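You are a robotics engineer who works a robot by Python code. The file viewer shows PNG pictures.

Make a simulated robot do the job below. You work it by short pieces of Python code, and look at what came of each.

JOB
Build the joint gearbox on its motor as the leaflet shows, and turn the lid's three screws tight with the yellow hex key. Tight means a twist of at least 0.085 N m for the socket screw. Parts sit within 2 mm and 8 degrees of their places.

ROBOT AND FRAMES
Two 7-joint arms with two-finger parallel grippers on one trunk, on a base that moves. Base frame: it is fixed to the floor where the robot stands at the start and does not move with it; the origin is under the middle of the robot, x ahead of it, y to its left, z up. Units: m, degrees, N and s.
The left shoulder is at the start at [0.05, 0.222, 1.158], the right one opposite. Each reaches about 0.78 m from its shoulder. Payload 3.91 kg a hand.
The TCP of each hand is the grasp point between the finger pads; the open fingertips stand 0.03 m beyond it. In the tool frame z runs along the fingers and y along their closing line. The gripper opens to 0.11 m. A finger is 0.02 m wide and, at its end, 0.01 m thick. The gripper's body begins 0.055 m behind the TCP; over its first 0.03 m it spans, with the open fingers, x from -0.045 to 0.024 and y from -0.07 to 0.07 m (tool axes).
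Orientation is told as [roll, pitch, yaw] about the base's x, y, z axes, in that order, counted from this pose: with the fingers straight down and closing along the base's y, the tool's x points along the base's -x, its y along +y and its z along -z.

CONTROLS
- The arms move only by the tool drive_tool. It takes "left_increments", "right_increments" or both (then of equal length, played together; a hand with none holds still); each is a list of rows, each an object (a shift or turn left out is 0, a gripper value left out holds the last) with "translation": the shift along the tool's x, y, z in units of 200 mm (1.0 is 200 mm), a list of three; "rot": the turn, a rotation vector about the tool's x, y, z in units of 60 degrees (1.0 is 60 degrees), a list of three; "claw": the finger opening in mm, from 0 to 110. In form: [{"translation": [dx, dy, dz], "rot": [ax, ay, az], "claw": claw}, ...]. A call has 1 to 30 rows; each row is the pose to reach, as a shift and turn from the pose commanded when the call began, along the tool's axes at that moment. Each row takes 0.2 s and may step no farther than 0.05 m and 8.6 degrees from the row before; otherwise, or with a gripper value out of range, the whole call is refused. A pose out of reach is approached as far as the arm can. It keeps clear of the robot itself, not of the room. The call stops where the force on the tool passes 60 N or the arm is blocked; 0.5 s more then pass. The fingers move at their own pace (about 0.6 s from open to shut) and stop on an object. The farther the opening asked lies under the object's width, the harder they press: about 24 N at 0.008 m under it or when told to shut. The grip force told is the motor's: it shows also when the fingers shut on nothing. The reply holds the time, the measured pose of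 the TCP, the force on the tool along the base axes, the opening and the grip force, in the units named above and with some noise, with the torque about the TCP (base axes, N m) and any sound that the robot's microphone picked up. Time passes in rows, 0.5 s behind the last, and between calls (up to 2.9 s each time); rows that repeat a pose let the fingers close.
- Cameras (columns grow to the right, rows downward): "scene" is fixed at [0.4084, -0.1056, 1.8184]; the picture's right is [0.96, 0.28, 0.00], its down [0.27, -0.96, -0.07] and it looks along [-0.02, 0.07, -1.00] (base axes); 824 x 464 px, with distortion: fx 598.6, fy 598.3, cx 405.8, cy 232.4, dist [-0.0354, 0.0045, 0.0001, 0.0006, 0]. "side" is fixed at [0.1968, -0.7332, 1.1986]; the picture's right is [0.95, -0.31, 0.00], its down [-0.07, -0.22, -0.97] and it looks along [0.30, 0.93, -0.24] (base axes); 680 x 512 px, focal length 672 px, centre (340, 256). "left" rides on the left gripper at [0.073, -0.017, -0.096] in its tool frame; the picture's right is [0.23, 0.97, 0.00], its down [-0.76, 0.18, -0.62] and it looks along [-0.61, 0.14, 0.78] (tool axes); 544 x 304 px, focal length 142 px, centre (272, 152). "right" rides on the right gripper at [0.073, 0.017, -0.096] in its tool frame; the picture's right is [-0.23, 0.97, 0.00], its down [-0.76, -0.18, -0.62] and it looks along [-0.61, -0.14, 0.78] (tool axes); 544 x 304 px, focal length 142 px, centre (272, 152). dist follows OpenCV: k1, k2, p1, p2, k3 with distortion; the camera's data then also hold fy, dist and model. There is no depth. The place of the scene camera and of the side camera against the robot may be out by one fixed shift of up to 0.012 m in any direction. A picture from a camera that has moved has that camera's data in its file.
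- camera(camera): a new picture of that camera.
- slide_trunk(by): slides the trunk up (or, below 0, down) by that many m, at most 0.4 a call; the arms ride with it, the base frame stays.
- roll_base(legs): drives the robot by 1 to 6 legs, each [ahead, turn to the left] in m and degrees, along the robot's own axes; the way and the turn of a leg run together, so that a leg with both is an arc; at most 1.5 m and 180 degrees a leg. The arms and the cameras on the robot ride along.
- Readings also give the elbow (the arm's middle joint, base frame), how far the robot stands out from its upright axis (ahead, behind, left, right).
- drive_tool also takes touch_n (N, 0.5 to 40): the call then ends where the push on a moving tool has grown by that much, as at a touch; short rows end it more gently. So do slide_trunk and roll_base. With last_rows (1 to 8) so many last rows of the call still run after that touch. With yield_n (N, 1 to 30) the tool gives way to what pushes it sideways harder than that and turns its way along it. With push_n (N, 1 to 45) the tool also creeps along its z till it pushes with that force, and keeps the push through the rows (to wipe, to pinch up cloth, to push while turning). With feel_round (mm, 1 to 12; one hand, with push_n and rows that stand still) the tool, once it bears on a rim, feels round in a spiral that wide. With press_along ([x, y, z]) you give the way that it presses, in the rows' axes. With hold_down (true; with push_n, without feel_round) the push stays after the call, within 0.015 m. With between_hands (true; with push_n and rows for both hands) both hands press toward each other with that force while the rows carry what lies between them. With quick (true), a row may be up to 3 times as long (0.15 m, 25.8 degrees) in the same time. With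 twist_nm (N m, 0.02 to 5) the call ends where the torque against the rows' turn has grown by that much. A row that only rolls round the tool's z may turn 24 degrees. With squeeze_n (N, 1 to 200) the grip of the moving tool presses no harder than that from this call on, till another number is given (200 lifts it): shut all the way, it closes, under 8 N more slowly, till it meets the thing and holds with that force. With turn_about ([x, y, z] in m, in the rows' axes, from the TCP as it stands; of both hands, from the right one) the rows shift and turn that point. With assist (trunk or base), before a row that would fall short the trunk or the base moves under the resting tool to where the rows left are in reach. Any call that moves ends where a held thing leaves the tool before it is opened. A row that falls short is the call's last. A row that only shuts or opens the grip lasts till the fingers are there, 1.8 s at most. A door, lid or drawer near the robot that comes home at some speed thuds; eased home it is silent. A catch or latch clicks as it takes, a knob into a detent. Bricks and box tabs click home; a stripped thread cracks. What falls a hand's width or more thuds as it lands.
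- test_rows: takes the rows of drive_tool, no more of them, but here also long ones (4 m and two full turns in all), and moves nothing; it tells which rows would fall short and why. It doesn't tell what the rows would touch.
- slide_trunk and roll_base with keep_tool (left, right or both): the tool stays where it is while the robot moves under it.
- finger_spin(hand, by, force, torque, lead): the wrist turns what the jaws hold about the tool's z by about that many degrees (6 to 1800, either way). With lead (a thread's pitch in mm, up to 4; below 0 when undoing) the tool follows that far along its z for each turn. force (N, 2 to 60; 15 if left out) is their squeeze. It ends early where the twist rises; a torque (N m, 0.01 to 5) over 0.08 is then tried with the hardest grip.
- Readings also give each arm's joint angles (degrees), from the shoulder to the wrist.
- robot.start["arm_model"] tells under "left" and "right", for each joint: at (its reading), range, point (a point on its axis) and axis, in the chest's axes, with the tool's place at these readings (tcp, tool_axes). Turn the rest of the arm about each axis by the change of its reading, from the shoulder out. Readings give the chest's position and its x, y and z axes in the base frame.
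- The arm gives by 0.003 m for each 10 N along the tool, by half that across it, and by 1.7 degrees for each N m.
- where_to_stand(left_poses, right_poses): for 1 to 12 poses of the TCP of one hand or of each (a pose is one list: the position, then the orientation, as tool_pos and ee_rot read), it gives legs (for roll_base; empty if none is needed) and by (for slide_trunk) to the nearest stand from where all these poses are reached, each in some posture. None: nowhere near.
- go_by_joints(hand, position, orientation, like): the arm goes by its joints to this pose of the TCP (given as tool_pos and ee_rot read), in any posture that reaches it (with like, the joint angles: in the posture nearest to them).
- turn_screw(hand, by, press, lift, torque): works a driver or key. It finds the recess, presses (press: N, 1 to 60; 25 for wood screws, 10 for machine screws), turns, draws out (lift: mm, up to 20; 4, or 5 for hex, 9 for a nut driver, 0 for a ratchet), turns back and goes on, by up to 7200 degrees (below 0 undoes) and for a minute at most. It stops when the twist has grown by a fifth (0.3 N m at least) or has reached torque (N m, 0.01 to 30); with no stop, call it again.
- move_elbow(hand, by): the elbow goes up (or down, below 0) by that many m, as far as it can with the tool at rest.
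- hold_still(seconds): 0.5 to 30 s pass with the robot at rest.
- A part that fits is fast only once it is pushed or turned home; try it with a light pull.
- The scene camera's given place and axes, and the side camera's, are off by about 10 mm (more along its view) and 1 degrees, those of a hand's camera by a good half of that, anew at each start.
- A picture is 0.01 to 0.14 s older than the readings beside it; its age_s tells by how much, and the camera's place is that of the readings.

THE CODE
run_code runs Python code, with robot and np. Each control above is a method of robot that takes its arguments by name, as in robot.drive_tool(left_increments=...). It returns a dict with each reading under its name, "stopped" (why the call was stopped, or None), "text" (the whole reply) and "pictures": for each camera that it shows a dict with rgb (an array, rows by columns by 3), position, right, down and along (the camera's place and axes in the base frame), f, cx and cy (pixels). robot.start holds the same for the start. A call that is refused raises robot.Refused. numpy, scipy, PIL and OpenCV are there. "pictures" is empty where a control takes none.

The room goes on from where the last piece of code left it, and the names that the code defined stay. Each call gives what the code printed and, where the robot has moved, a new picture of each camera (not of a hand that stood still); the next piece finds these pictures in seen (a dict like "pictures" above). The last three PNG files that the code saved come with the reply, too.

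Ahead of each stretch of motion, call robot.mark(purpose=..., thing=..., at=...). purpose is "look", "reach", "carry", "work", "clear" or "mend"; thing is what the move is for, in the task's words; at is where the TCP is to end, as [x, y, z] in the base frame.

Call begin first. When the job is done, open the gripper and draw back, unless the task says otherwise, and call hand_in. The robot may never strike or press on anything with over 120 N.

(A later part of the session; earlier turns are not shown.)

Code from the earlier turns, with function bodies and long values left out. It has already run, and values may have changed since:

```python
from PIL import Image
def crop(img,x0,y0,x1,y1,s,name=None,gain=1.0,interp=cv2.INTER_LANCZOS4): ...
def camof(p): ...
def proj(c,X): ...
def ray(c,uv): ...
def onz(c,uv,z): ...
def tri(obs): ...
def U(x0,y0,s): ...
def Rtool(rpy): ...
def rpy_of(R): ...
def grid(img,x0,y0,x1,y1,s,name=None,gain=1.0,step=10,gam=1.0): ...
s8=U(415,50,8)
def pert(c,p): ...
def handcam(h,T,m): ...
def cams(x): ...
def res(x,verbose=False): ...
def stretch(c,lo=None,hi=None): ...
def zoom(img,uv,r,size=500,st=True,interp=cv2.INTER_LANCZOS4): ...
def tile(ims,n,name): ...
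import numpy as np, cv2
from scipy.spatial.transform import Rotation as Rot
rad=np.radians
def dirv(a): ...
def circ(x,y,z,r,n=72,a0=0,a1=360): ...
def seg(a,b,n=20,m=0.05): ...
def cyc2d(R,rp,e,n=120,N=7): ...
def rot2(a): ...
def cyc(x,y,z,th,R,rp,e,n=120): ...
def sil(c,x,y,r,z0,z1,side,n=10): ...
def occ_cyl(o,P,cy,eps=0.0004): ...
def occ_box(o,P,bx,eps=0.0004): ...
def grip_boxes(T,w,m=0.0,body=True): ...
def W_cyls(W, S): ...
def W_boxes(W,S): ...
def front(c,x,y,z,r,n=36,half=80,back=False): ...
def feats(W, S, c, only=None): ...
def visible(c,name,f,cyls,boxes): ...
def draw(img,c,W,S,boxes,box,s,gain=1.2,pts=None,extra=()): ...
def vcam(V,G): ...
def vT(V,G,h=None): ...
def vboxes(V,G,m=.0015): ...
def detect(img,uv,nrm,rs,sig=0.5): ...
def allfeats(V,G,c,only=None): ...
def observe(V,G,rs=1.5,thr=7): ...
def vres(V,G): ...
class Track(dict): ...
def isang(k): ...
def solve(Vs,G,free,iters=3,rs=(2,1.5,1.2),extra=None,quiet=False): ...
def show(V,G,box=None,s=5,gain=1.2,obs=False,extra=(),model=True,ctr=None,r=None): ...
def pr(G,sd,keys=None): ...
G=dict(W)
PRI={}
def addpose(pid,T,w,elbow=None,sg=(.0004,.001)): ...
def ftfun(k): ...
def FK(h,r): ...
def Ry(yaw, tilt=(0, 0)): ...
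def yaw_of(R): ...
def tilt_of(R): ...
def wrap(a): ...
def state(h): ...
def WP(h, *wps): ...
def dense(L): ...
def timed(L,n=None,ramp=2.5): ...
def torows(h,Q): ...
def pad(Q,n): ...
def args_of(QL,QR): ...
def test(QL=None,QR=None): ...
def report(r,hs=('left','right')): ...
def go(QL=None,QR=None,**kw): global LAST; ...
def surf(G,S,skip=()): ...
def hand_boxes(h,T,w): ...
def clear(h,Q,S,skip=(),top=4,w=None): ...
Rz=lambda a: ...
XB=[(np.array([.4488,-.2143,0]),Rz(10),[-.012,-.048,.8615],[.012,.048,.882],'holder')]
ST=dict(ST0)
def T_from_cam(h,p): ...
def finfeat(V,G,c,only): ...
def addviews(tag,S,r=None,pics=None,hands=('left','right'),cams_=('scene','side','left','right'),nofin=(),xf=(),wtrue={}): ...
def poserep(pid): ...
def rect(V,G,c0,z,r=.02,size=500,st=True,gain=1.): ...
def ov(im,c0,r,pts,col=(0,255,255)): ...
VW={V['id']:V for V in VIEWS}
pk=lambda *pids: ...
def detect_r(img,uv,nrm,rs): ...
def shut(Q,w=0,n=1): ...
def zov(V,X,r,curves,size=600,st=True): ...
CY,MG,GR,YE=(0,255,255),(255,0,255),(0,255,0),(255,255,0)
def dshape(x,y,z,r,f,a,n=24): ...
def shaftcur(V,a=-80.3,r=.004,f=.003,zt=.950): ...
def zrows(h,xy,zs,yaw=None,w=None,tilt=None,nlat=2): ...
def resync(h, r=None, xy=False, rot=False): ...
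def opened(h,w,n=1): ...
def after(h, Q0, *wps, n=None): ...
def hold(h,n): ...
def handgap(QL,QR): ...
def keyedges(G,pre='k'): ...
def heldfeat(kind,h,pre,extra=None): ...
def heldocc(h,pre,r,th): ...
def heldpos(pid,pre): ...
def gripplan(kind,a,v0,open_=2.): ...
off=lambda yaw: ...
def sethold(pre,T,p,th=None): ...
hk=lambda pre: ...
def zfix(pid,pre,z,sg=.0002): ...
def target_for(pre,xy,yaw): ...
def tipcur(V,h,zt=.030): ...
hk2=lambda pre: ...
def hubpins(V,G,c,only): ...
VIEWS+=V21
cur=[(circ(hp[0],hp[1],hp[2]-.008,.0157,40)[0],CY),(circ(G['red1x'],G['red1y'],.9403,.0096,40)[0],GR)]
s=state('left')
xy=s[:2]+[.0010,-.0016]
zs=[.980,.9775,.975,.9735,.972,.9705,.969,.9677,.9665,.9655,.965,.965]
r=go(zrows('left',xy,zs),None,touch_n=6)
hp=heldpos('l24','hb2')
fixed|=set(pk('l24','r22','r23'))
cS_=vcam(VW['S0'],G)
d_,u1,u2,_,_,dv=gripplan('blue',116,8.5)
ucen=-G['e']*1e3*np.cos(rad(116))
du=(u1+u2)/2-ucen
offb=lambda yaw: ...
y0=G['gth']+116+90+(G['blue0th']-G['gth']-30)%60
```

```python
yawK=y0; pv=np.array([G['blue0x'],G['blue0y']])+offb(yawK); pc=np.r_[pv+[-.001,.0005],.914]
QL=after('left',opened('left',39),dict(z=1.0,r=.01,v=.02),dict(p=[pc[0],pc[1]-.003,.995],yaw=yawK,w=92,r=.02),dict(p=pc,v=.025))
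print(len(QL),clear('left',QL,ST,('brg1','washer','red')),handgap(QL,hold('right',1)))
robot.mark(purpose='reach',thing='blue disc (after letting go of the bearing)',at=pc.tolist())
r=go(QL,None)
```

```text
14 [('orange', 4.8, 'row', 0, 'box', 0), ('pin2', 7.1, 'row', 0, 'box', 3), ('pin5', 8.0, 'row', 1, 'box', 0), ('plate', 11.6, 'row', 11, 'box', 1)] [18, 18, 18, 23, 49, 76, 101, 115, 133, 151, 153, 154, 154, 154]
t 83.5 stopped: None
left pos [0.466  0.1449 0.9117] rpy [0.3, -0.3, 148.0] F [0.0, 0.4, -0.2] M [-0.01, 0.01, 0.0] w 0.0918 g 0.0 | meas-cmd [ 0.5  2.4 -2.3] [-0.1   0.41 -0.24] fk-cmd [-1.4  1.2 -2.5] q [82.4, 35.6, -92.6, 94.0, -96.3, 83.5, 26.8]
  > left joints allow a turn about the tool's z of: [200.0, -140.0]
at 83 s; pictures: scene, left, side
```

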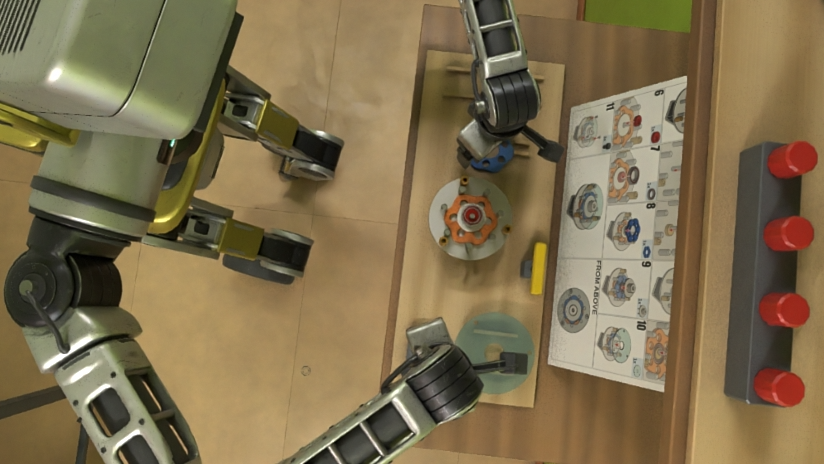

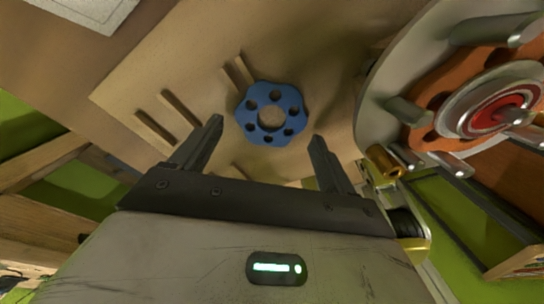

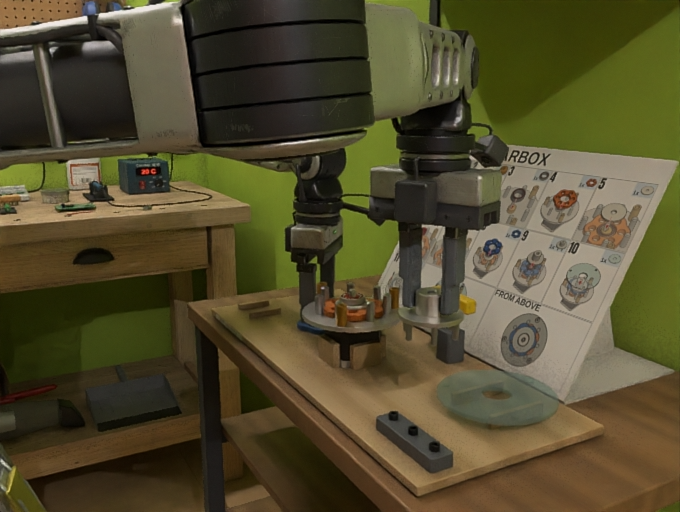

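```python
ST['red']=None
V25=addviews('25',ST,hands=('left',),cams_=('left','scene')); VIEWS+=V25
sd=solve([VW['L25']],G,pk('l25'),4,rs=(3,2,1.5))
sd=solve(V25+[VW['L9'],VW['L19'],VW['S21'],VW['R3']],G,pk('l25')+['brg11x','brg11y','brg11z','blue0x','blue0y','blue0th'],3,rs=(2,1.5)); pr(G,sd); T=poserep('l25')
Image.fromarray(show(VW['L25'],G,(180,0,544,200),4,1.4)).save('a.png')
```

```text
it 0 [('L25', 712, 0.46)]
it 1 [('L25', 734, 0.39)]
it 2 [('L25', 726, 0.39)]
it 3 [('L25', 725, 0.4)]
it 0 [('S25', 666, 0.39), ('L25', 730, 0.37), ('L9', 486, 0.35), ('L19', 373, 0.34), ('S21', 773, 0.34), ('R3', 1464, 0.43)]
it 1 [('S25', 662, 0.4), ('L25', 729, 0.36), ('L9', 485, 0.35), ('L19', 374, 0.34), ('S21', 763, 0.34), ('R3', 1438, 0.41)]
it 2 [('S25', 662, 0.41), ('L25', 729, 0.35), ('L9', 485, 0.35), ('L19', 374, 0.34), ('S21', 763, 0.33), ('R3', 1438, 0.41)]
l25_0=-0.30(0.05) l25_1=-1.37(0.04) l25_2=0.85(0.05) l25_3=0.42(0.56) l25_4=1.36(1.03) l25_5=0.93(0.66) brg11x=471.42(0.08) brg11y=15.29(0.10) brg11z=941.95(0.10) blue0x=471.79(0.04) blue0y=138.63(0.03) blue0th=-27.86(0.11)
l25 vis [465.7 143.5 912.5] yaw 148.05 tilt [-0.07  0.49] |read [ 0.3  1.4 -0.8] [-0.02 -0.08 -0.05] |cam [-0.6  0.9 -2.6] [-0.1  -0.14 -0.  ] |fk [-1.7  0.2 -1. ] [-0.09 -0.14 -0.13] |cmd [-0.2 -1.   1.5] [ 0.07 -0.49  0.18]
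at 83 s; pictures: a.png
```

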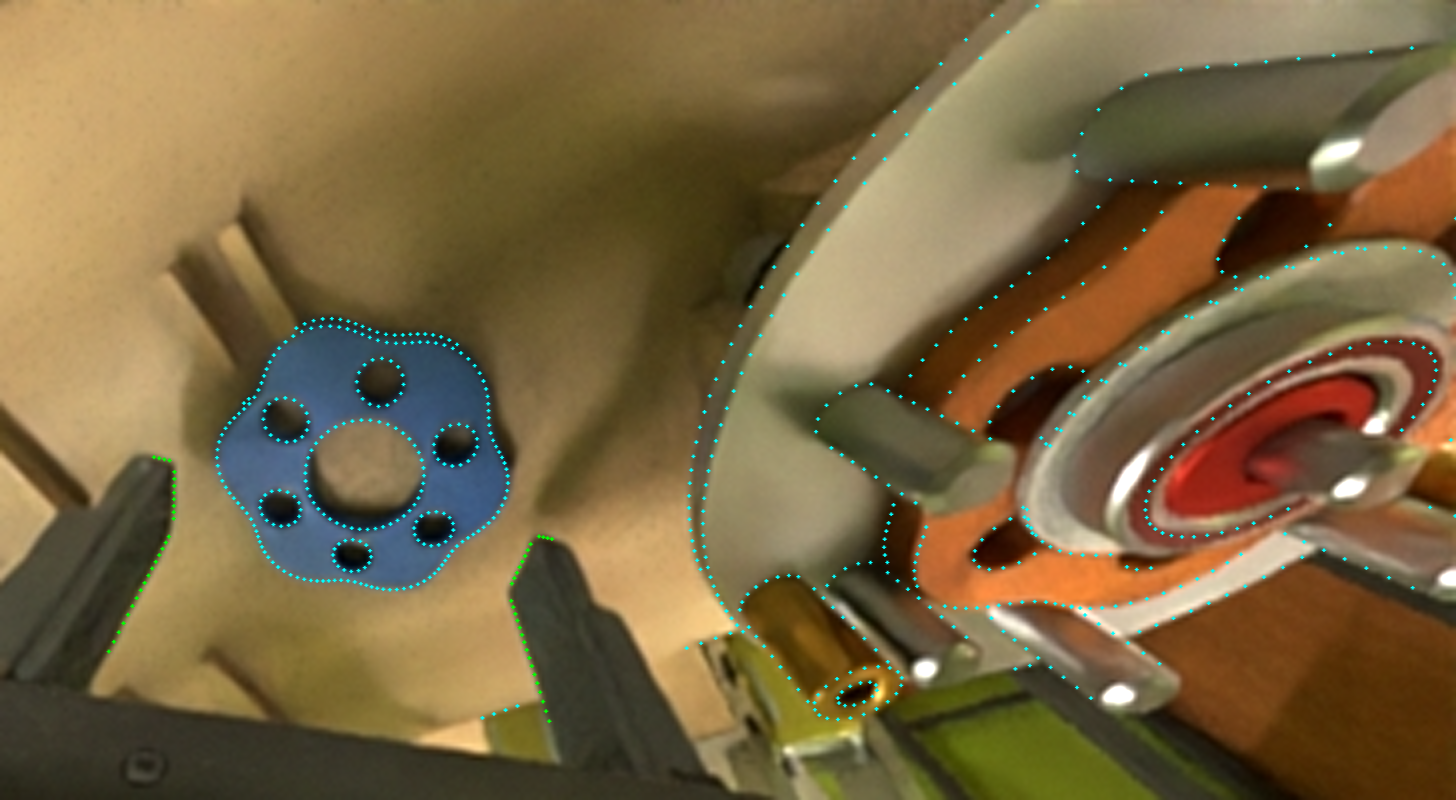

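```python
yawK=G['gth']+116+90+(G['blue0th']-G['gth']-30)%60
pv=np.array([G['blue0x'],G['blue0y']])+offb(yawK)-.0003*dirv(yawK); s=state('left')
pc=np.r_[s[:2]+.85*(pv-T[0][:2]),.8942]; print(pc,yawK)
robot.mark(purpose='reach',thing='blue disc',at=pc.tolist())
r=go(shut(timed(WP('left',dict(p=pc,yaw=yawK+.1,w=86,v=.01)),4),55),None,squeeze_n=20)
```

```text
[0.46621513 0.1410878  0.8942    ] 148.14068346470924
t 85.4 stopped: None
left pos [0.4655 0.1419 0.8929] rpy [0.2, -0.1, 148.1] F [0.8, 0.6, 0.0] M [-0.01, 0.01, 0.03] w 0.0785 g 18.7 | meas-cmd [-0.7  0.8 -1.3] [-0.12  0.19 -0.14] fk-cmd [-1.9 -0.1 -2.2] q [80.5, 34.7, -93.6, 92.9, -98.2, 81.5, 27.1]
  > left joints allow a turn about the tool's z of: [200.0, -140.0]
at 85 s; pictures: scene, left, side
```

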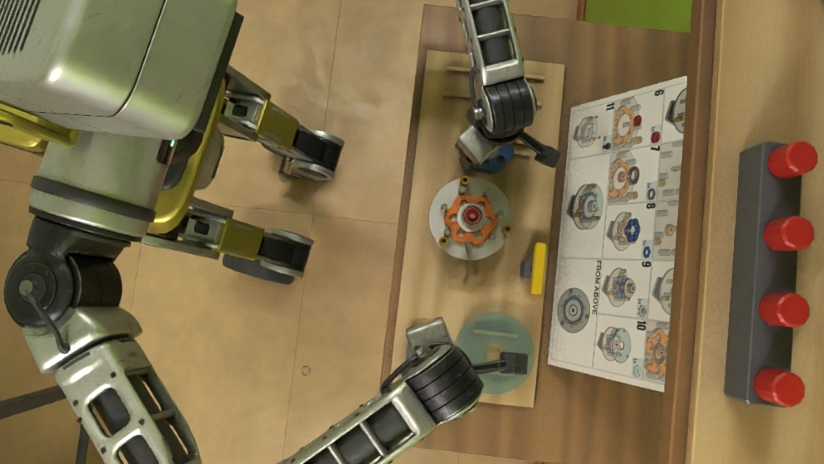

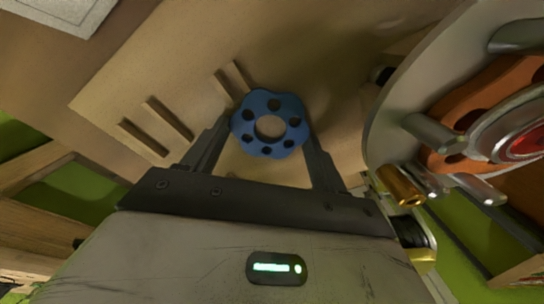

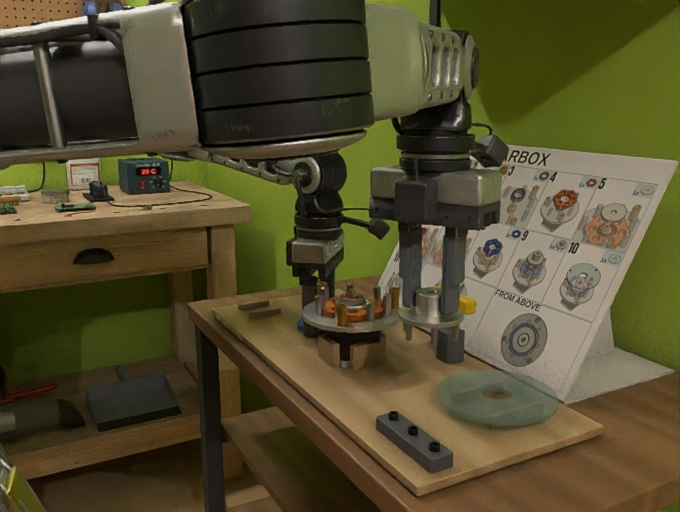

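```python
ST['blue']=None
V26=addviews('26',ST,hands=('left',),cams_=('left',),nofin=('left',))
sd=solve(V26,G,pk('l26'),3,rs=(3,2,1.5))
T=vT(VW['L26'],G); sethold('hu',T,[G['blue0x'],G['blue0y'],G['blue0z']],G['blue0th'])
for V in V26: V['xf']=[heldfeat('blue','left','hu')]; V['xo']=[heldocc('left','hu',.039,.008)]
sd=solve(V26,G,pk('l26')+hk('hu'),4,rs=(2,1.5),extra=zfix('l26','hu',G['blue0z'])); pr(G,sd,hk('hu')); T=poserep('l26'); print(heldpos('l26','hu'),(G['huth']+180+yaw_of(T[1])))
fixed|=set(pk('l26'))|set(hk('hu'))
thB=G['gth']+30+.3
yawP=125+wrap((thB-180-G['huth']-125)*6)/6; bc=np.array([G['gx'],G['gy']])-.0022*dirv(G['gth'])+[.0002,0]; print(yawP,bc)
assert abs(yawP-126)<2.5
tg=np.r_[target_for('hu',bc,yawP)+[-.0008,.0003],.9885]
QL=timed(WP('left',dict(z=1.003,r=.018,v=.028),dict(p=[tg[0],tg[1]+.004,1.001],yaw=yawP,r=.015,v=.03),dict(p=tg,v=.012)))
print(len(QL),clear('left',QL,ST,w=.0785),handgap(QL,hold('right',1)))
print([ (round(float(q[2]-.033),3), round(float(np.linalg.norm(q[:2]-[G['gx'],G['gy']])),3)) for q in QL])
robot.mark(purpose='carry',thing='blue disc into the pin ring',at=tg.tolist())
r=go(QL,None)
```

```text
it 0 [('L26', 319, 0.42)]
it 1 [('L26', 331, 0.38)]
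it 2 [('L26', 324, 0.37)]
it 0 [('L26', 577, 0.35)]
it 1 [('L26', 573, 0.35)]
it 2 [('L26', 573, 0.35)]
it 3 [('L26', 573, 0.36)]
hux=5.64(0.10) huy=0.26(0.06) huz=24.62(0.17) huth=-355.88(0.20) huath=-0.14(0.28) hubth=0.26(0.28)
l26 vis [466.7 141.  893.2] yaw 148.10 tilt [0.03 0.15] |read [-1.2  0.9 -0.3] [-0.15  0.04 -0.  ] |cam [-2.1  1.5 -1.1] [-0.12  0.01 -0.05] |fk [-2.5 -0.  -1.2] [-0.06 -0.01 -0.05] |cmd [-0.5  0.1  1. ] [-0.03 -0.15  0.14]
[0.47131329 0.13777713 0.8685268 ] -27.781909641286745
125.97450809506412 [0.47018873 0.01528378]
11 [('so1', 7.9, 'row', 0, 'box', 6), ('pin6', 11.8, 'row', 10, 'box', 0), ('pin2', 12.0, 'row', 10, 'box', 3), ('rail', 13.2, 'row', 0, 'box', 3)] [153, 153, 153, 153, 150, 122, 94, 69, 53, 49, 49]
[(0.867, 0.128), (0.883, 0.128), (0.91, 0.128), (0.937, 0.128), (0.964, 0.125), (0.969, 0.097), (0.969, 0.068), (0.968, 0.039), (0.965, 0.014), (0.958, 0.009), (0.956, 0.008)]
t 88.1 stopped: None
left pos [0.4647 0.0208 0.985 ] rpy [0.0, -0.1, 125.8] F [-0.5, -0.8, 0.8] M [0.03, 0.0, 0.04] w 0.0784 g 18.8 | meas-cmd [-1.6  0.5 -3.5] [ 0.08  0.06 -0.17] fk-cmd [-0.5  0.8 -1.3] q [89.7, 15.1, -89.3, 83.7, -90.3, 90.8, 14.4]
  > left joints allow a turn about the tool's z of: [180.0, -150.0]
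at 88 s; pictures: scene, left, side
```

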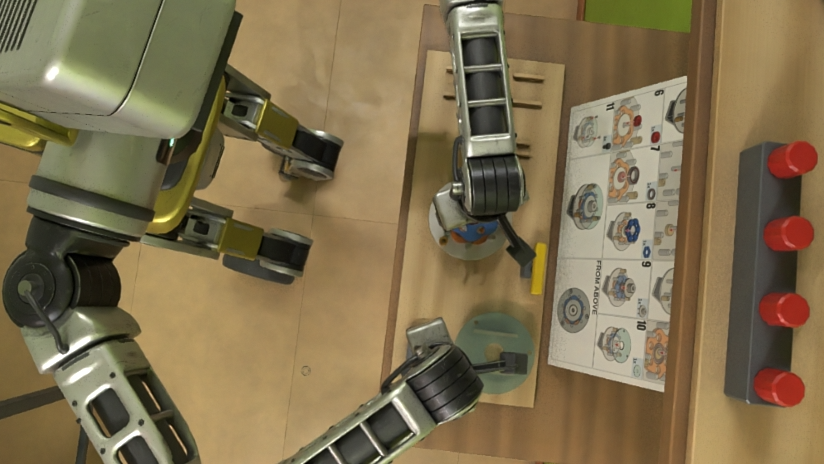

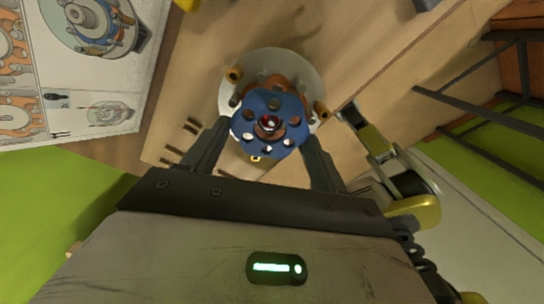

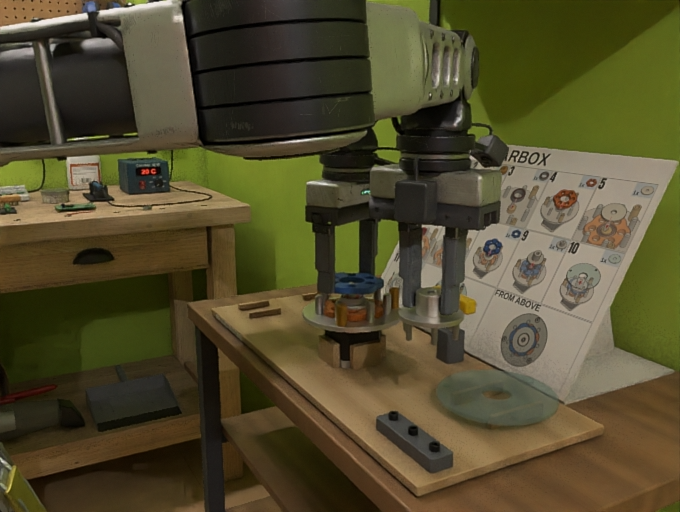

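```python
V27=addviews('27',ST,hands=('left',),cams_=('left','side'),nofin=('left',))
for k in('x','y','z','th','ath','bth'): G['ht'+k]=G['hu'+k]
PRI['htath']=PRI['htbth']=(0,1.); PRI['htz']=(G['huz'],.0005)
for V in V27: V['xf']=[heldfeat('blue','left','ht')]; V['xo']=[heldocc('left','ht',.040,.008)]
VW['D27']['skip']=('ht_k','lid','board')
sd=solve(V27,G,pk('l27')+hk('ht'),5,rs=(3,2,1.5)); pr(G,sd,hk('ht')); T=poserep('l27'); hp=heldpos('l27','ht'); print(hp,(G['htth']+180+yaw_of(T[1]))%60-60,bc,thB)
fixed|=set(pk('l27'))|set(hk('ht'))
tile([show(VW['L27'],G,ctr=hp-[0,0,.02],r=70,s=5,gain=1.4),show(VW['D27'],G,ctr=hp-[0,0,.015],r=50,s=7,gain=1.6)],2,'a.png')
```

```text
it 0 [('D27', 584, 0.62), ('L27', 598, 0.53)]
it 1 [('D27', 578, 0.52), ('L27', 603, 0.39)]
it 2 [('D27', 569, 0.49), ('L27', 597, 0.38)]
it 3 [('D27', 570, 0.49), ('L27', 597, 0.38)]
it 4 [('D27', 570, 0.49), ('L27', 597, 0.38)]
htx=5.95(0.09) hty=0.16(0.06) htz=24.42(0.11) htth=-356.06(0.19) htath=-0.61(0.15) htbth=0.17(0.17)
l27 vis [467.2  20.3 986.5] yaw 126.21 tilt [0.02 0.36] |read [-2.5  0.5 -1.5] [ 0.06 -0.3  -0.41] |cam [-0.1  0.6 -1.3] [ 0.17 -0.24 -0.31] |fk [-1.4  0.9  0.7] [ 0.15 -0.24 -0.4 ] |cmd [-0.9  0.   2. ] [-0.02 -0.36 -0.23]
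[0.47038515 0.01537028 0.96202848] -49.85577648754578 [0.47018873 0.01528378] -49.908900599682596
at 88 s; pictures: a.png
```

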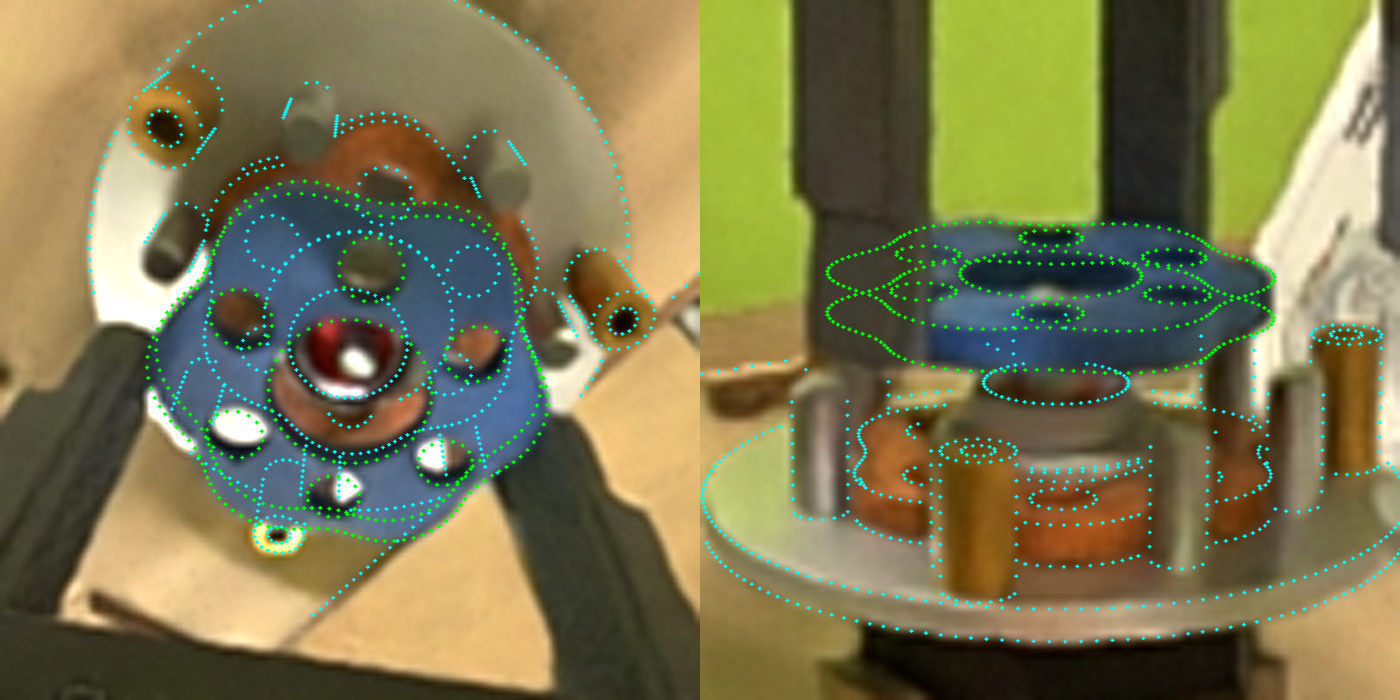

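```python
s=state('left'); xy=s[:2]+[-.0001,0]
zs=[.986,.9835,.9815,.980,.9785,.977,.9755,.974,.9725,.971,.9695,.968,.967,.9662,.9658,.9658]
robot.mark(purpose='carry',thing='blue disc into the pin ring and onto the bearing',at=[*xy.tolist(),.966])
r=go(zrows('left',xy,zs),None,touch_n=5)
if r['stopped']: resync('left')
```

```text
t 91.4 stopped: None
left pos [0.4649 0.0207 0.9659] rpy [0.0, -0.3, 126.0] F [-0.6, -0.3, 2.8] M [0.0, -0.01, 0.0] w 0.0784 g 19.0 | meas-cmd [-1.3  0.4  0.1] [0.24 0.18 0.03] fk-cmd [-1.2  1.   0.7] q [87.7, 15.2, -90.5, 83.8, -92.0, 88.8, 14.6]
  > left joints allow a turn about the tool's z of: [180.0, -160.0]
at 91 s; pictures: scene, left, side
```

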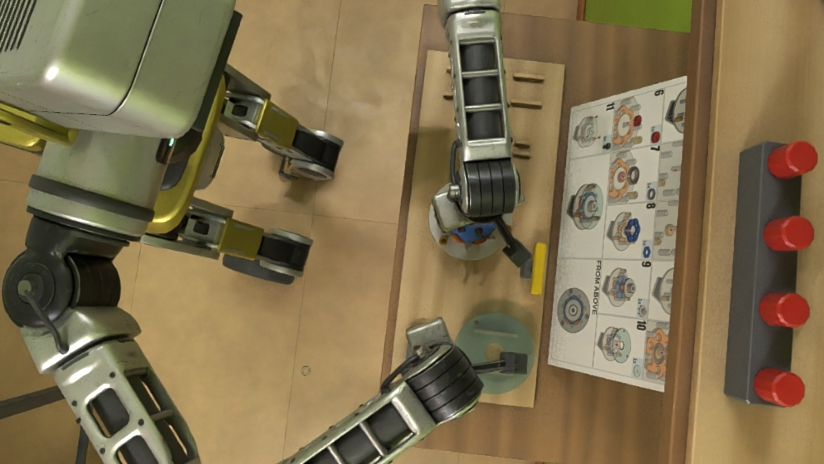

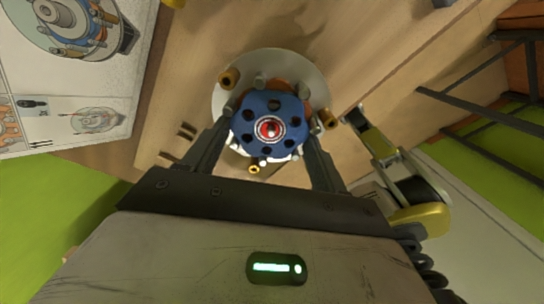

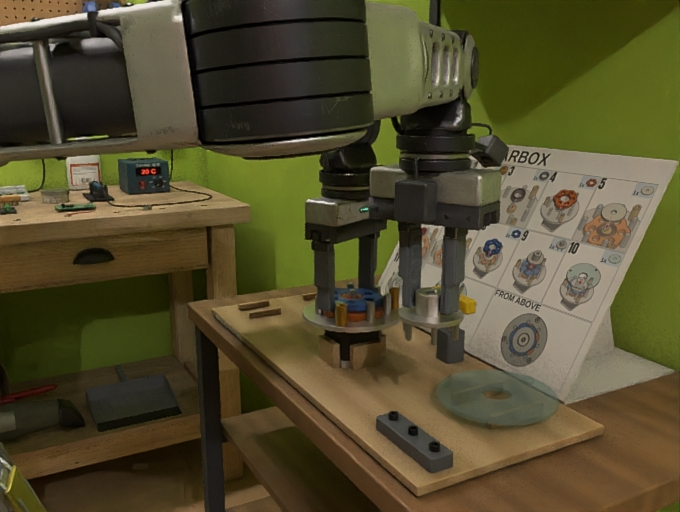

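```python
V28=addviews('28',ST,hands=('left',),cams_=('left','side'),nofin=('left',))
for k in('x','y','z','th','ath','bth'): G['hs'+k]=G['ht'+k]
PRI['hsath']=PRI['hsbth']=(0,1.); PRI['hsz']=(G['huz'],.0005)
for V in V28: V['xf']=[heldfeat('blue','left','hs')]; V['xo']=[heldocc('left','hs',.040,.008)]
VW['D28']['skip']=('hs_k','lid','board')
sd=solve(V28,G,pk('l28')+hk('hs'),3,rs=(2,1.5)); pr(G,sd,hk('hs')); T=poserep('l28'); hp=heldpos('l28','hs'); print(hp,(G['hsth']+180+yaw_of(T[1]))%60-60)
fixed|=set(pk('l28'))|set(hk('hs'))
G.update(blue1x=hp[0],blue1y=hp[1],blue1z=hp[2],blue1th=(G['hsth']+180+yaw_of(T[1]))%60-60)
im1=zov(VW['L28'],hp,55,[],600); im2=zov(VW['D28'],hp,50,[],600)
# hub in hand
def heldpins(pre):
    def f(V,G,c,only):
        t,R=vT(V,G,'right'); F={}; Rp=Rot.from_rotvec(rad([G[pre+'ath'],G[pre+'bth'],0])).as_matrix()@np.diag([1.,-1,-1])
        for k in range(6):
            q=[t+R@(np.array([G[pre+'x'],G[pre+'y'],G[pre+'z']])+Rp@[*(dirv(G[pre+'th']+60*k)*G['Rhp']),z]) for z in(-.039,-.028)]
            v=np.cross(q[1]-q[0],q[0]-c['t']); v/=np.linalg.norm(v)
            for s in(1,-1):
                n='hpin%d_s%d'%(k,s)
                if only is None or n in only: F[n]=(*seg(q[0]+s*v*G['rhp'],q[1]+s*v*G['rhp'],10),'hpin')
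        return F
    return f
def hubocc(pre):
    def f(V,G):
        t,R=vT(V,G,'right'); p=t+R@[G[pre+'x'],G[pre+'y'],G[pre+'z']]
        return [(p[0],p[1],.0147,p[2]-.0205,p[2]-.001,pre+'boss'),(p[0],p[1],.0305,p[2]-.025,p[2]-.0205,pre)]
    return f
sd=solve([VW['R22']],G,pk('r22'),3,rs=(3,2,1.5)); T=poserep('r22')
sethold('hh',T,[G['hub0x'],G['hub0y'],G['hub0z']],G['hub0th'])
Vs=[VW[v] for v in('R22','R23','D23','D22')]
for V in Vs: V['xf']=[heldfeat('hub','right','hh')]+([heldpins('hh')] if V['id']=='D23' else []); V['xo']=[hubocc('hh')]
VW['R23']['skip']=('red','washer','orange','pin','so','plate_b')
sd=solve([VW['R23']],G,pk('r23'),3,rs=(3,2,1.5))
sd=solve(Vs,G,pk('r22','r23')+hk('hh'),4,rs=(2.5,1.5)); pr(G,sd,hk('hh')); T=poserep('r22'); print(heldpos('r22','hh'),(G['hhth']+180+yaw_of(T[1]))%60); poserep('r23')
hp2=heldpos('r23','hh')
tile([im1,im2,show(VW['R23'],G,ctr=hp2-[0,0,.015],r=37,s=8,gain=1.4)[:592,:592].repeat(1,0) if False else cv2.resize(show(VW['R23'],G,ctr=hp2-[0,0,.015],r=37,s=8,gain=1.4),(600,600)),cv2.resize(show(VW['D23'],G,ctr=hp2-[0,0,.025],r=42,s=7,gain=1.6),(600,600))],2,'a.png')
```

```text
it 0 [('D28', 445, 0.6), ('L28', 670, 0.47)]
it 1 [('D28', 438, 0.52), ('L28', 690, 0.42)]
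it 2 [('D28', 437, 0.52), ('L28', 683, 0.43)]
hsx=5.76(0.09) hsy=0.29(0.06) hsz=24.61(0.11) hsth=-355.76(0.19) hsath=0.11(0.18) hsbth=0.76(0.18)
l28 vis [466.6  20.5 965.6] yaw 126.00 tilt [0.2  0.23] |read [-1.7  0.2  0.3] [ 0.04 -0.05  0.  ] |cam [-1.8 -0.1 -0.6] [-0.02 -0.04  0.05] |fk [-1.6  0.9  0.9] [-0.11 -0.12 -0.02] |cmd [-0.4 -0.2  0.2] [-0.2  -0.23 -0.02]
[0.46964613 0.01573623 0.94099595] -49.75943666604991
it 0 [('R22', 415, 0.54)]
it 1 [('R22', 441, 0.48)]
it 2 [('R22', 437, 0.44)]
r22 vis [ 446.2 -114.3  919.2] yaw -135.03 tilt [-0.38  0.36] |read [-1.4 -0.4  0.5] [ 0.16 -0.01 -0.08] |cam [-0.7 -0.9  0.3] [ 0.12 -0.17 -0.01] |fk [-2.9 -1.5 -0.3] [ 0.14 -0.09  0.01] |cmd [ 0.6 -1.5  1.1] [ 0.38 -0.36  0.03]
it 0 [('R23', 323, 0.48)]
it 1 [('R23', 322, 0.44)]
it 2 [('R23', 318, 0.44)]
it 0 [('R22', 502, 0.5), ('R23', 322, 0.43), ('D23', 1049, 0.4), ('D22', 666, 0.3)]
it 1 [('R22', 487, 0.44), ('R23', 317, 0.41), ('D23', 1019, 0.37), ('D22', 646, 0.29)]
it 2 [('R22', 486, 0.44), ('R23', 316, 0.41), ('D23', 1017, 0.37), ('D22', 645, 0.29)]
it 3 [('R22', 487, 0.44), ('R23', 316, 0.41), ('D23', 1016, 0.36), ('D22', 645, 0.29)]
hhx=0.66(0.11) hhy=0.16(0.10) hhz=14.50(0.12) hhth=-24.28(0.30) hhath=0.17(0.21) hhbth=1.16(0.25)
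r22 vis [ 446.1 -114.2  919.2] yaw -135.04 tilt [-0.39  0.35] |read [-1.3 -0.5  0.5] [ 0.18 -0.   -0.06] |cam [-0.6 -1.   0.3] [ 0.13 -0.16  0.01] |fk [-2.8 -1.5 -0.3] [ 0.15 -0.08  0.03] |cmd [ 0.7 -1.6  1.1] [ 0.39 -0.35  0.04]
[ 0.44657057 -0.11392713  0.90470864] 20.674326935487443
r23 vis [ 474.6 -192.5 1020. ] yaw -143.51 tilt [-0.54  0.18] |read [-0.  -2.5  0.2] [ 0.18 -0.2   0.11] |cam [ 0.6 -1.9  0.5] [ 0.16 -0.2  -0.02] |fk [-1.2 -2.  -0.5] [ 0.23 -0.22  0.04] |cmd [ 0.4 -2.5 -0. ] [ 0.54 -0.18  0.01]
at 91 s; pictures: a.png
```

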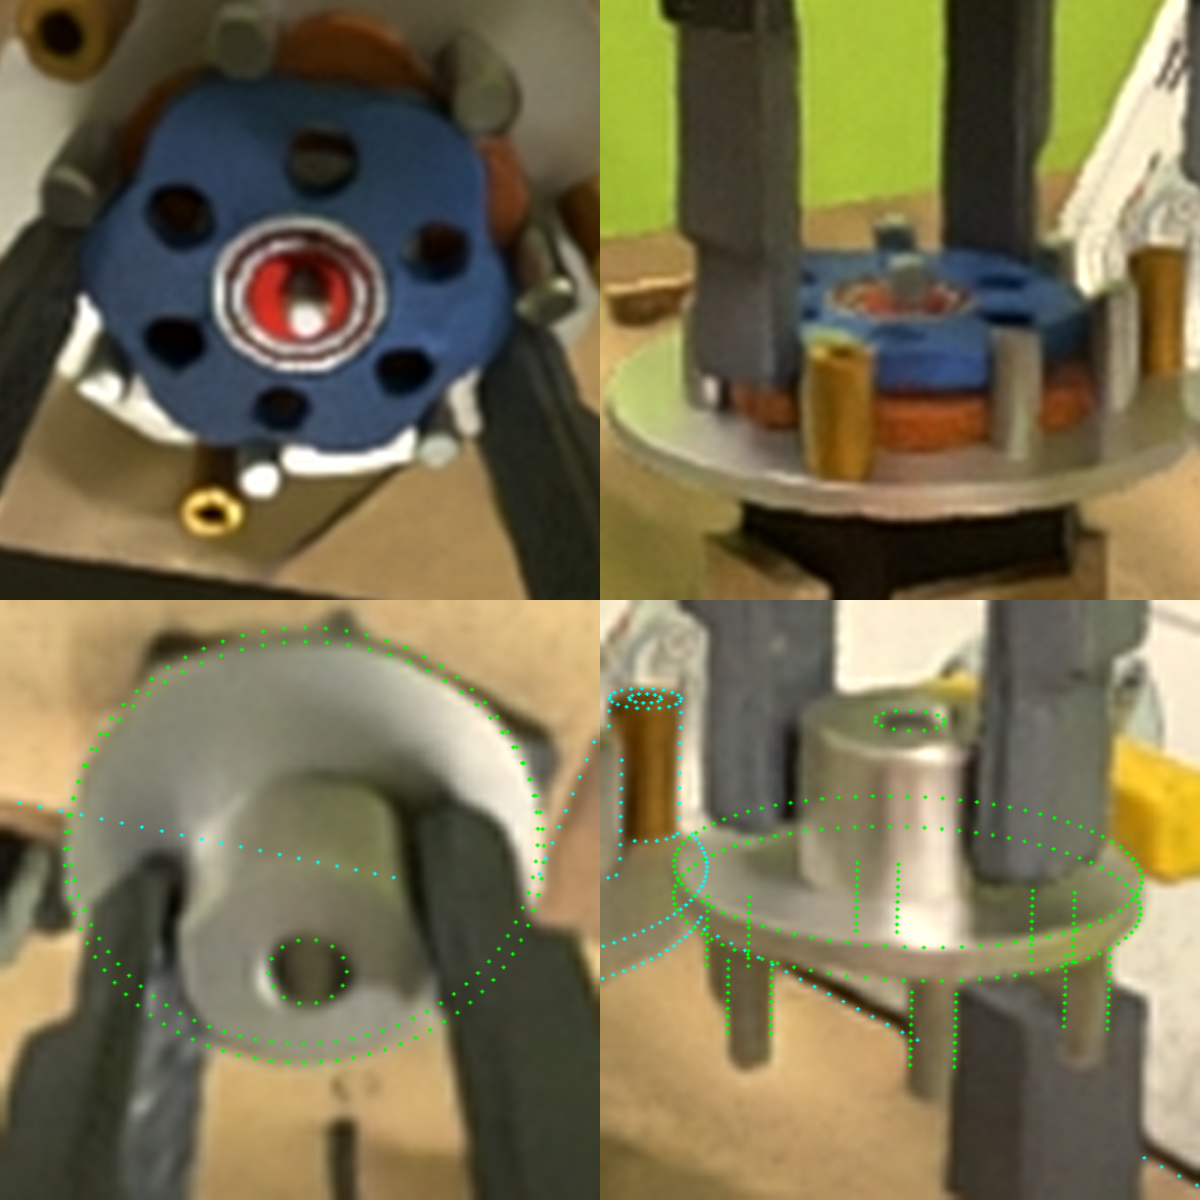

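```python
ST['blue']='blue1'; ST['brg1']=None; fixed|=set(hk('hh'))|{'blue1x','blue1y','blue1z','blue1th'}
QL=after('left',opened('left',83),dict(z=1.005,r=.012,v=.02),dict(p=[.40,.31,1.05],yaw=95))
yawH=-144.6
tg=np.r_[target_for('hh',[G['gx'],G['gy']],yawH)+[.0003,-.0015],1.0075]
QR=after('right',hold('right',5),dict(p=[tg[0],tg[1]-.003,1.02],yaw=yawH,r=.008,v=.03),dict(p=tg,v=.008))
print(len(QL),len(QR),clear('left',QL,ST,('blue','orange')),handgap(QL,QR))
print([ (round(float(q[2]-.059),3), round(float(np.linalg.norm(q[:2]-[G['gx'],G['gy']])),3)) for q in QR])
robot.mark(purpose='carry',thing='output hub over the discs (left hand lets go of the blue disc and draws back)',at=tg.tolist())
r=go(QL,QR)
```

```text
14 16 [('pin6', 2.7, 'row', 0, 'box', 0), ('pin2', 3.4, 'row', 0, 'box', 3), ('pin5', 26.5, 'row', 3, 'box', 0), ('pin3', 27.9, 'row', 3, 'box', 3)] [49, 49, 49, 51, 70, 91, 105, 110, 116, 124, 130, 133, 124, 116, 115, 114]
[(0.961, 0.208), (0.961, 0.208), (0.961, 0.208), (0.961, 0.208), (0.961, 0.208), (0.961, 0.202), (0.961, 0.185), (0.961, 0.159), (0.961, 0.131), (0.961, 0.102), (0.961, 0.074), (0.961, 0.046), (0.961, 0.018), (0.954, 0.003), (0.95, 0.002), (0.949, 0.002)]
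t 95.3 stopped: None
left pos [0.4026 0.3097 1.0502] rpy [0.0, -0.2, 94.9] F [-0.1, 0.1, -0.8] M [0.02, 0.01, 0.0] w 0.0834 g 0.1 | meas-cmd [ 2.6 -0.3  0.2] [ 0.2   0.02 -0.1 ] fk-cmd [1.4 1.  1.2] q [93.1, 67.3, -81.0, 110.2, -84.9, 100.9, -41.5]
right pos [0.4698 0.0121 1.0064] rpy [0.0, 0.0, -144.6] F [-1.5, 0.1, -0.9] M [-0.01, -0.02, -0.03] w 0.0295 g 16.7 | meas-cmd [-0.2  0.7 -1.1] [0. 0. 0.] fk-cmd [ 0.2  2.5 -0.3] q [94.3, 8.8, -91.9, 77.5, -85.7, 89.7, 33.1]
  > left joints allow a turn about the tool's z of: [130.0, -210.0]
  > right joints allow a turn about the tool's z of: [140.0, -200.0]
at 95 s; pictures: scene, right, left, side
```

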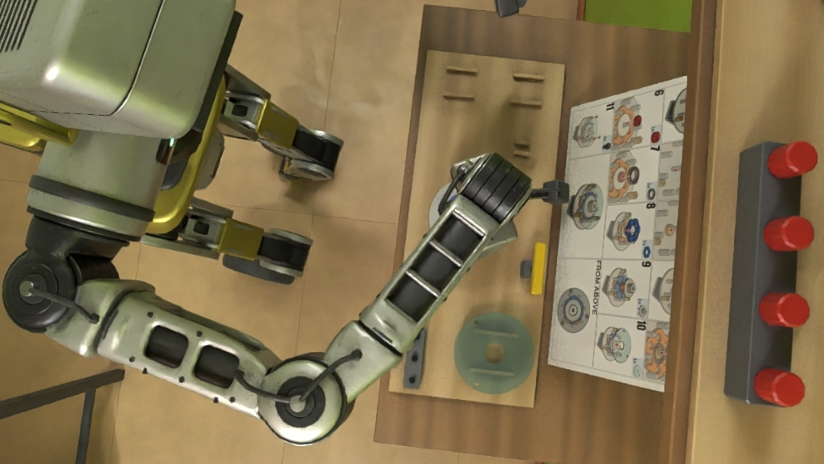

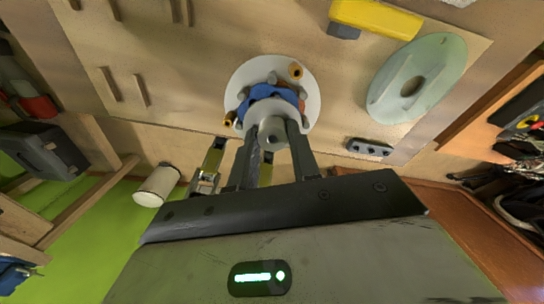

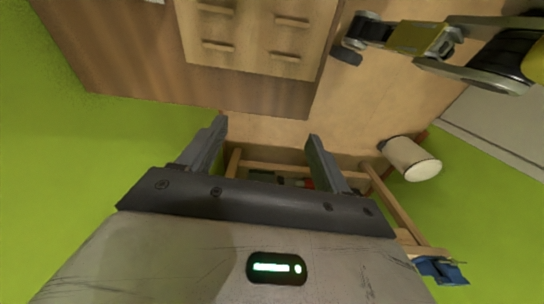

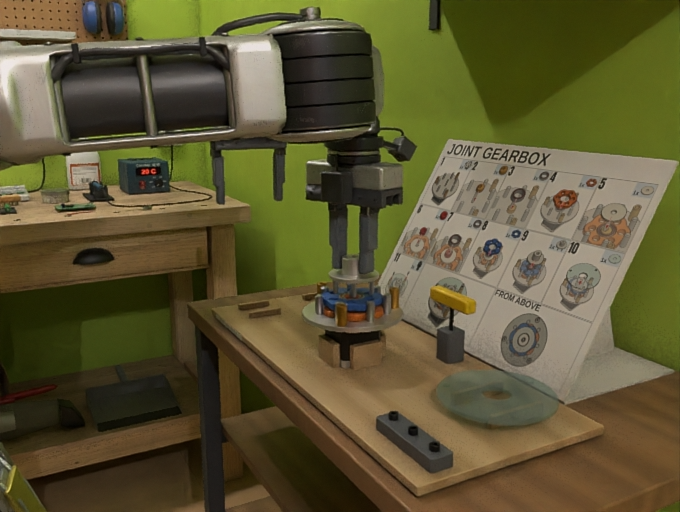

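```python
V29=addviews('29',ST,cams_=('right','side'),nofin=('right',))
for V in V29: V['xf']=[heldfeat('hub','right','hh')]+([heldpins('hh')] if V['kind']=='D' else []); V['xo']=[hubocc('hh')]; V['S']['washer']=None
VW['R29']['skip']=('orange',); VW['D29']['skip']=('orange_k','orange_h','orange_t')
sd=solve([VW['R29']],G,pk('r29'),3,rs=(3,2,1.5))
PRI['hhath']=(0,.5); PRI['hhbth']=(0,.5)
sd=solve(V29+Vs,G,pk('r22','r23','r29')+hk('hh'),4,rs=(2,1.5)); pr(G,sd,hk('hh')); T=poserep('r29'); hp=heldpos('r29','hh'); print(hp,(G['hhth']+180+yaw_of(T[1]))%60,G['gx'],G['gy'])
fixed|=set(pk('r29','l29'))
Rp=T[1]@Rot.from_rotvec(rad([G['hhath'],G['hhbth'],0])).as_matrix(); tips=hp+Rp@[0,0,.0437]; print('tips centre',tips,tilt_of(Rp))
tile([cv2.resize(show(VW['R29'],G,ctr=hp-[0,0,.04],r=60,s=6,gain=1.3),(720,720)),show(VW['D29'],G,ctr=hp-[0,0,.04],r=45,s=8,gain=1.6),zov(VW['R29'],hp-[0,0,.04],40,[],720),zov(VW['D29'],hp-[0,0,.042],34,[],720)],2,'a.png')
```

```text
it 0 [('R29', 746, 0.65)]
it 1 [('R29', 733, 0.54)]
it 2 [('R29', 721, 0.5)]
it 0 [('D29', 1144, 0.47), ('R29', 731, 0.55), ('R22', 497, 0.47), ('R23', 320, 0.45), ('D23', 1039, 0.39), ('D22', 661, 0.3)]
it 1 [('D29', 1099, 0.44), ('R29', 726, 0.52), ('R22', 490, 0.45), ('R23', 319, 0.44), ('D23', 1019, 0.37), ('D22', 645, 0.29)]
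it 2 [('D29', 1099, 0.44), ('R29', 726, 0.52), ('R22', 488, 0.44), ('R23', 319, 0.44), ('D23', 1019, 0.37), ('D22', 645, 0.29)]
it 3 [('D29', 1099, 0.44), ('R29', 727, 0.52), ('R22', 488, 0.45), ('R23', 319, 0.45), ('D23', 1019, 0.37), ('D22', 645, 0.29)]
hhx=0.63(0.09) hhy=0.09(0.08) hhz=14.59(0.09) hhth=-24.52(0.25) hhath=0.20(0.16) hhbth=0.83(0.19)
r29 vis [ 471.7   13.9 1006.5] yaw -144.54 tilt [-0.13  0.14] |read [-1.9 -1.8 -0.1] [ 0.13 -0.14 -0.06] |cam [-0.  -1.4  0.1] [ 0.04 -0.09  0.02] |fk [-1.4  0.   0.8] [ 0.09 -0.24  0.05] |cmd [-1.6 -2.5  1. ] [ 0.13 -0.14 -0.06]
[0.47218123 0.01411461 0.99186471] 10.944469300565089 0.4703628588789394 0.013115828278273154
tips centre [0.47250208 0.01450282 0.94816761] [ 0.50898684 -0.42067184]
at 95 s; pictures: a.png
```

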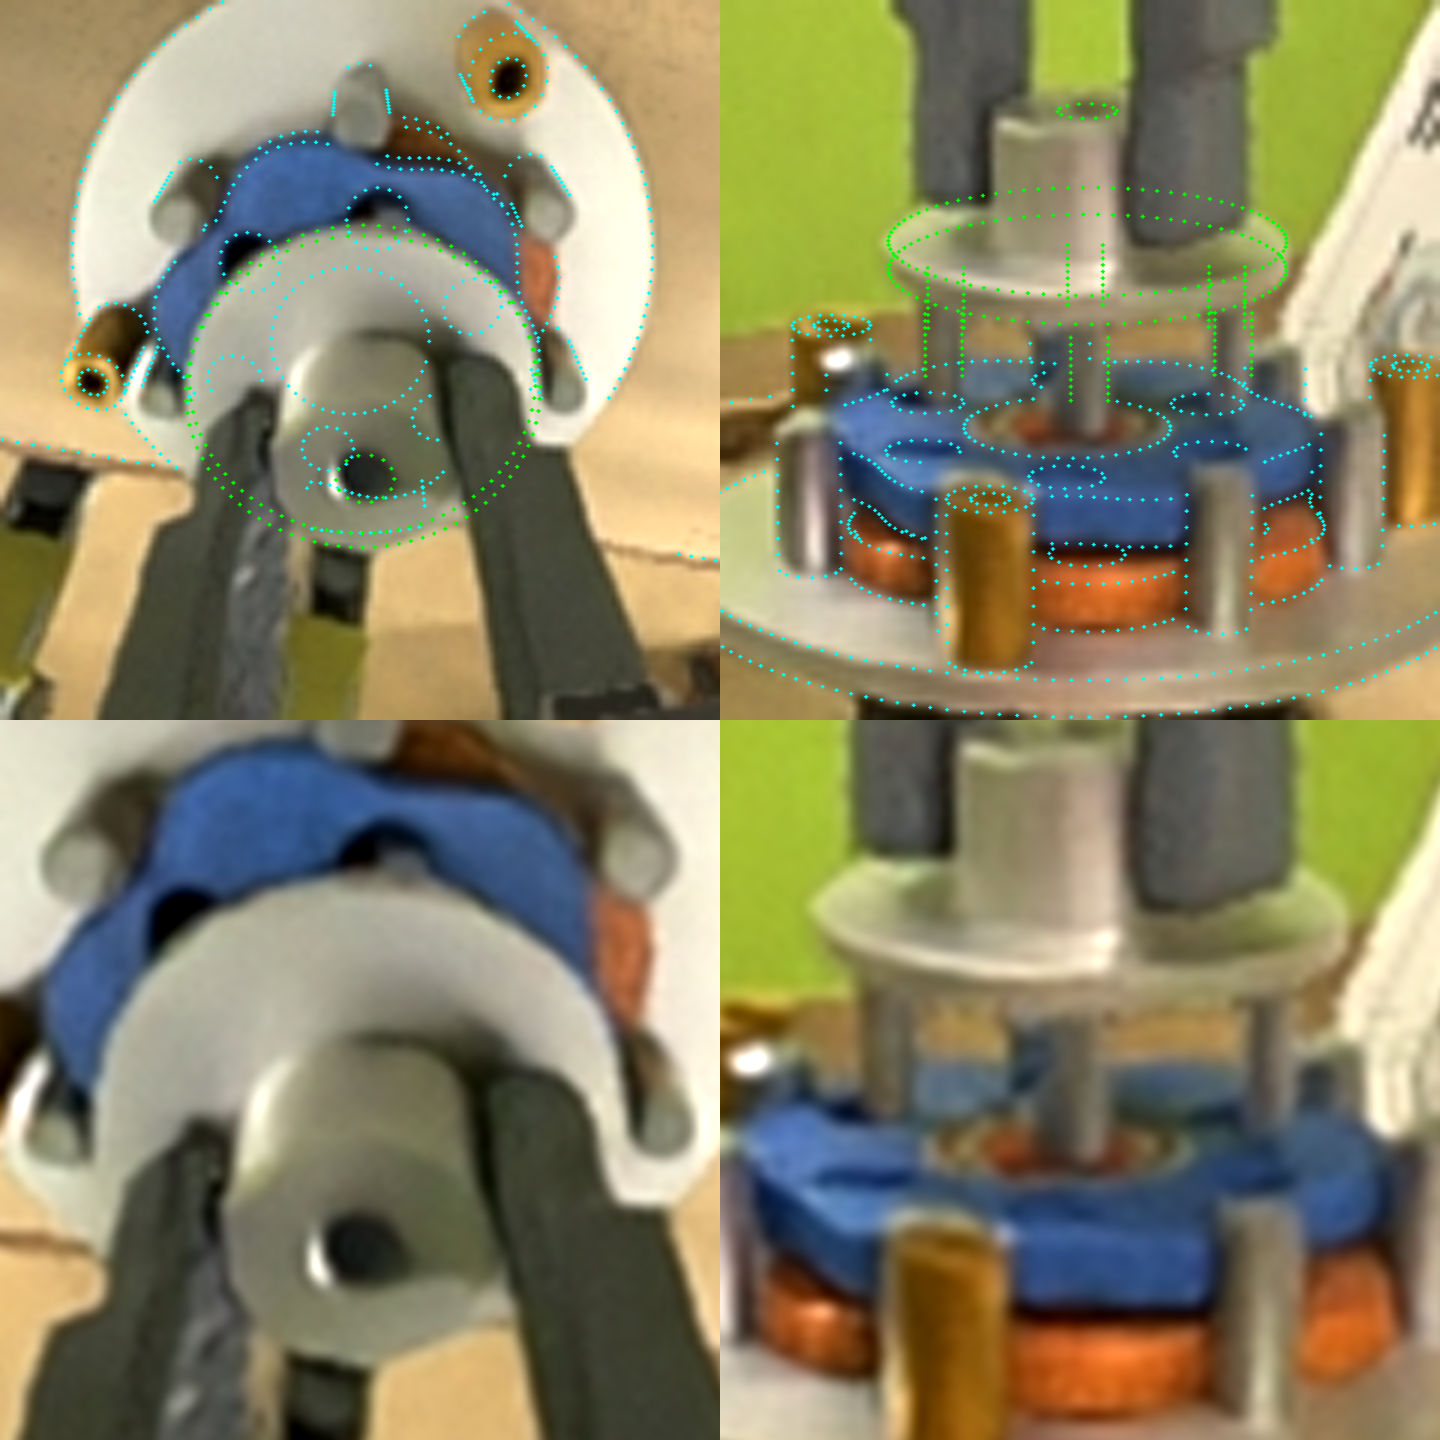

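```python
s=state('right'); xy=s[:2]+[-.0018,-.0010]
zs=[1.006,1.0035,1.0015,1.000,.9985,.9965,.9945,.9925,.991,.9897,.9884,.987,.9856,.9842,.983,.982,.9812,.9808,.9808]
robot.mark(purpose='carry',thing='output hub into the discs',at=[*xy.tolist(),.981])
r=go(None,zrows('right',xy,zs,yaw=s[3]-.4,tilt=(-.25,.2)),touch_n=6)
if r['stopped']: resync('right')
```

```text
t 99.3 stopped: None
right pos [0.469  0.0105 0.9809] rpy [0.4, -0.3, -145.0] F [2.8, 0.4, 2.1] M [0.08, -0.08, 0.0] w 0.0295 g 16.4 | meas-cmd [0.8 0.1 0.1] [-0.25 -0.18  0.  ] fk-cmd [-0.1  1.5  1.3] q [92.0, 9.0, -93.5, 78.1, -87.4, 87.8, 34.1]
  > right joints allow a turn about the tool's z of: [140.0, -200.0]
at 99 s; pictures: scene, right, side
```

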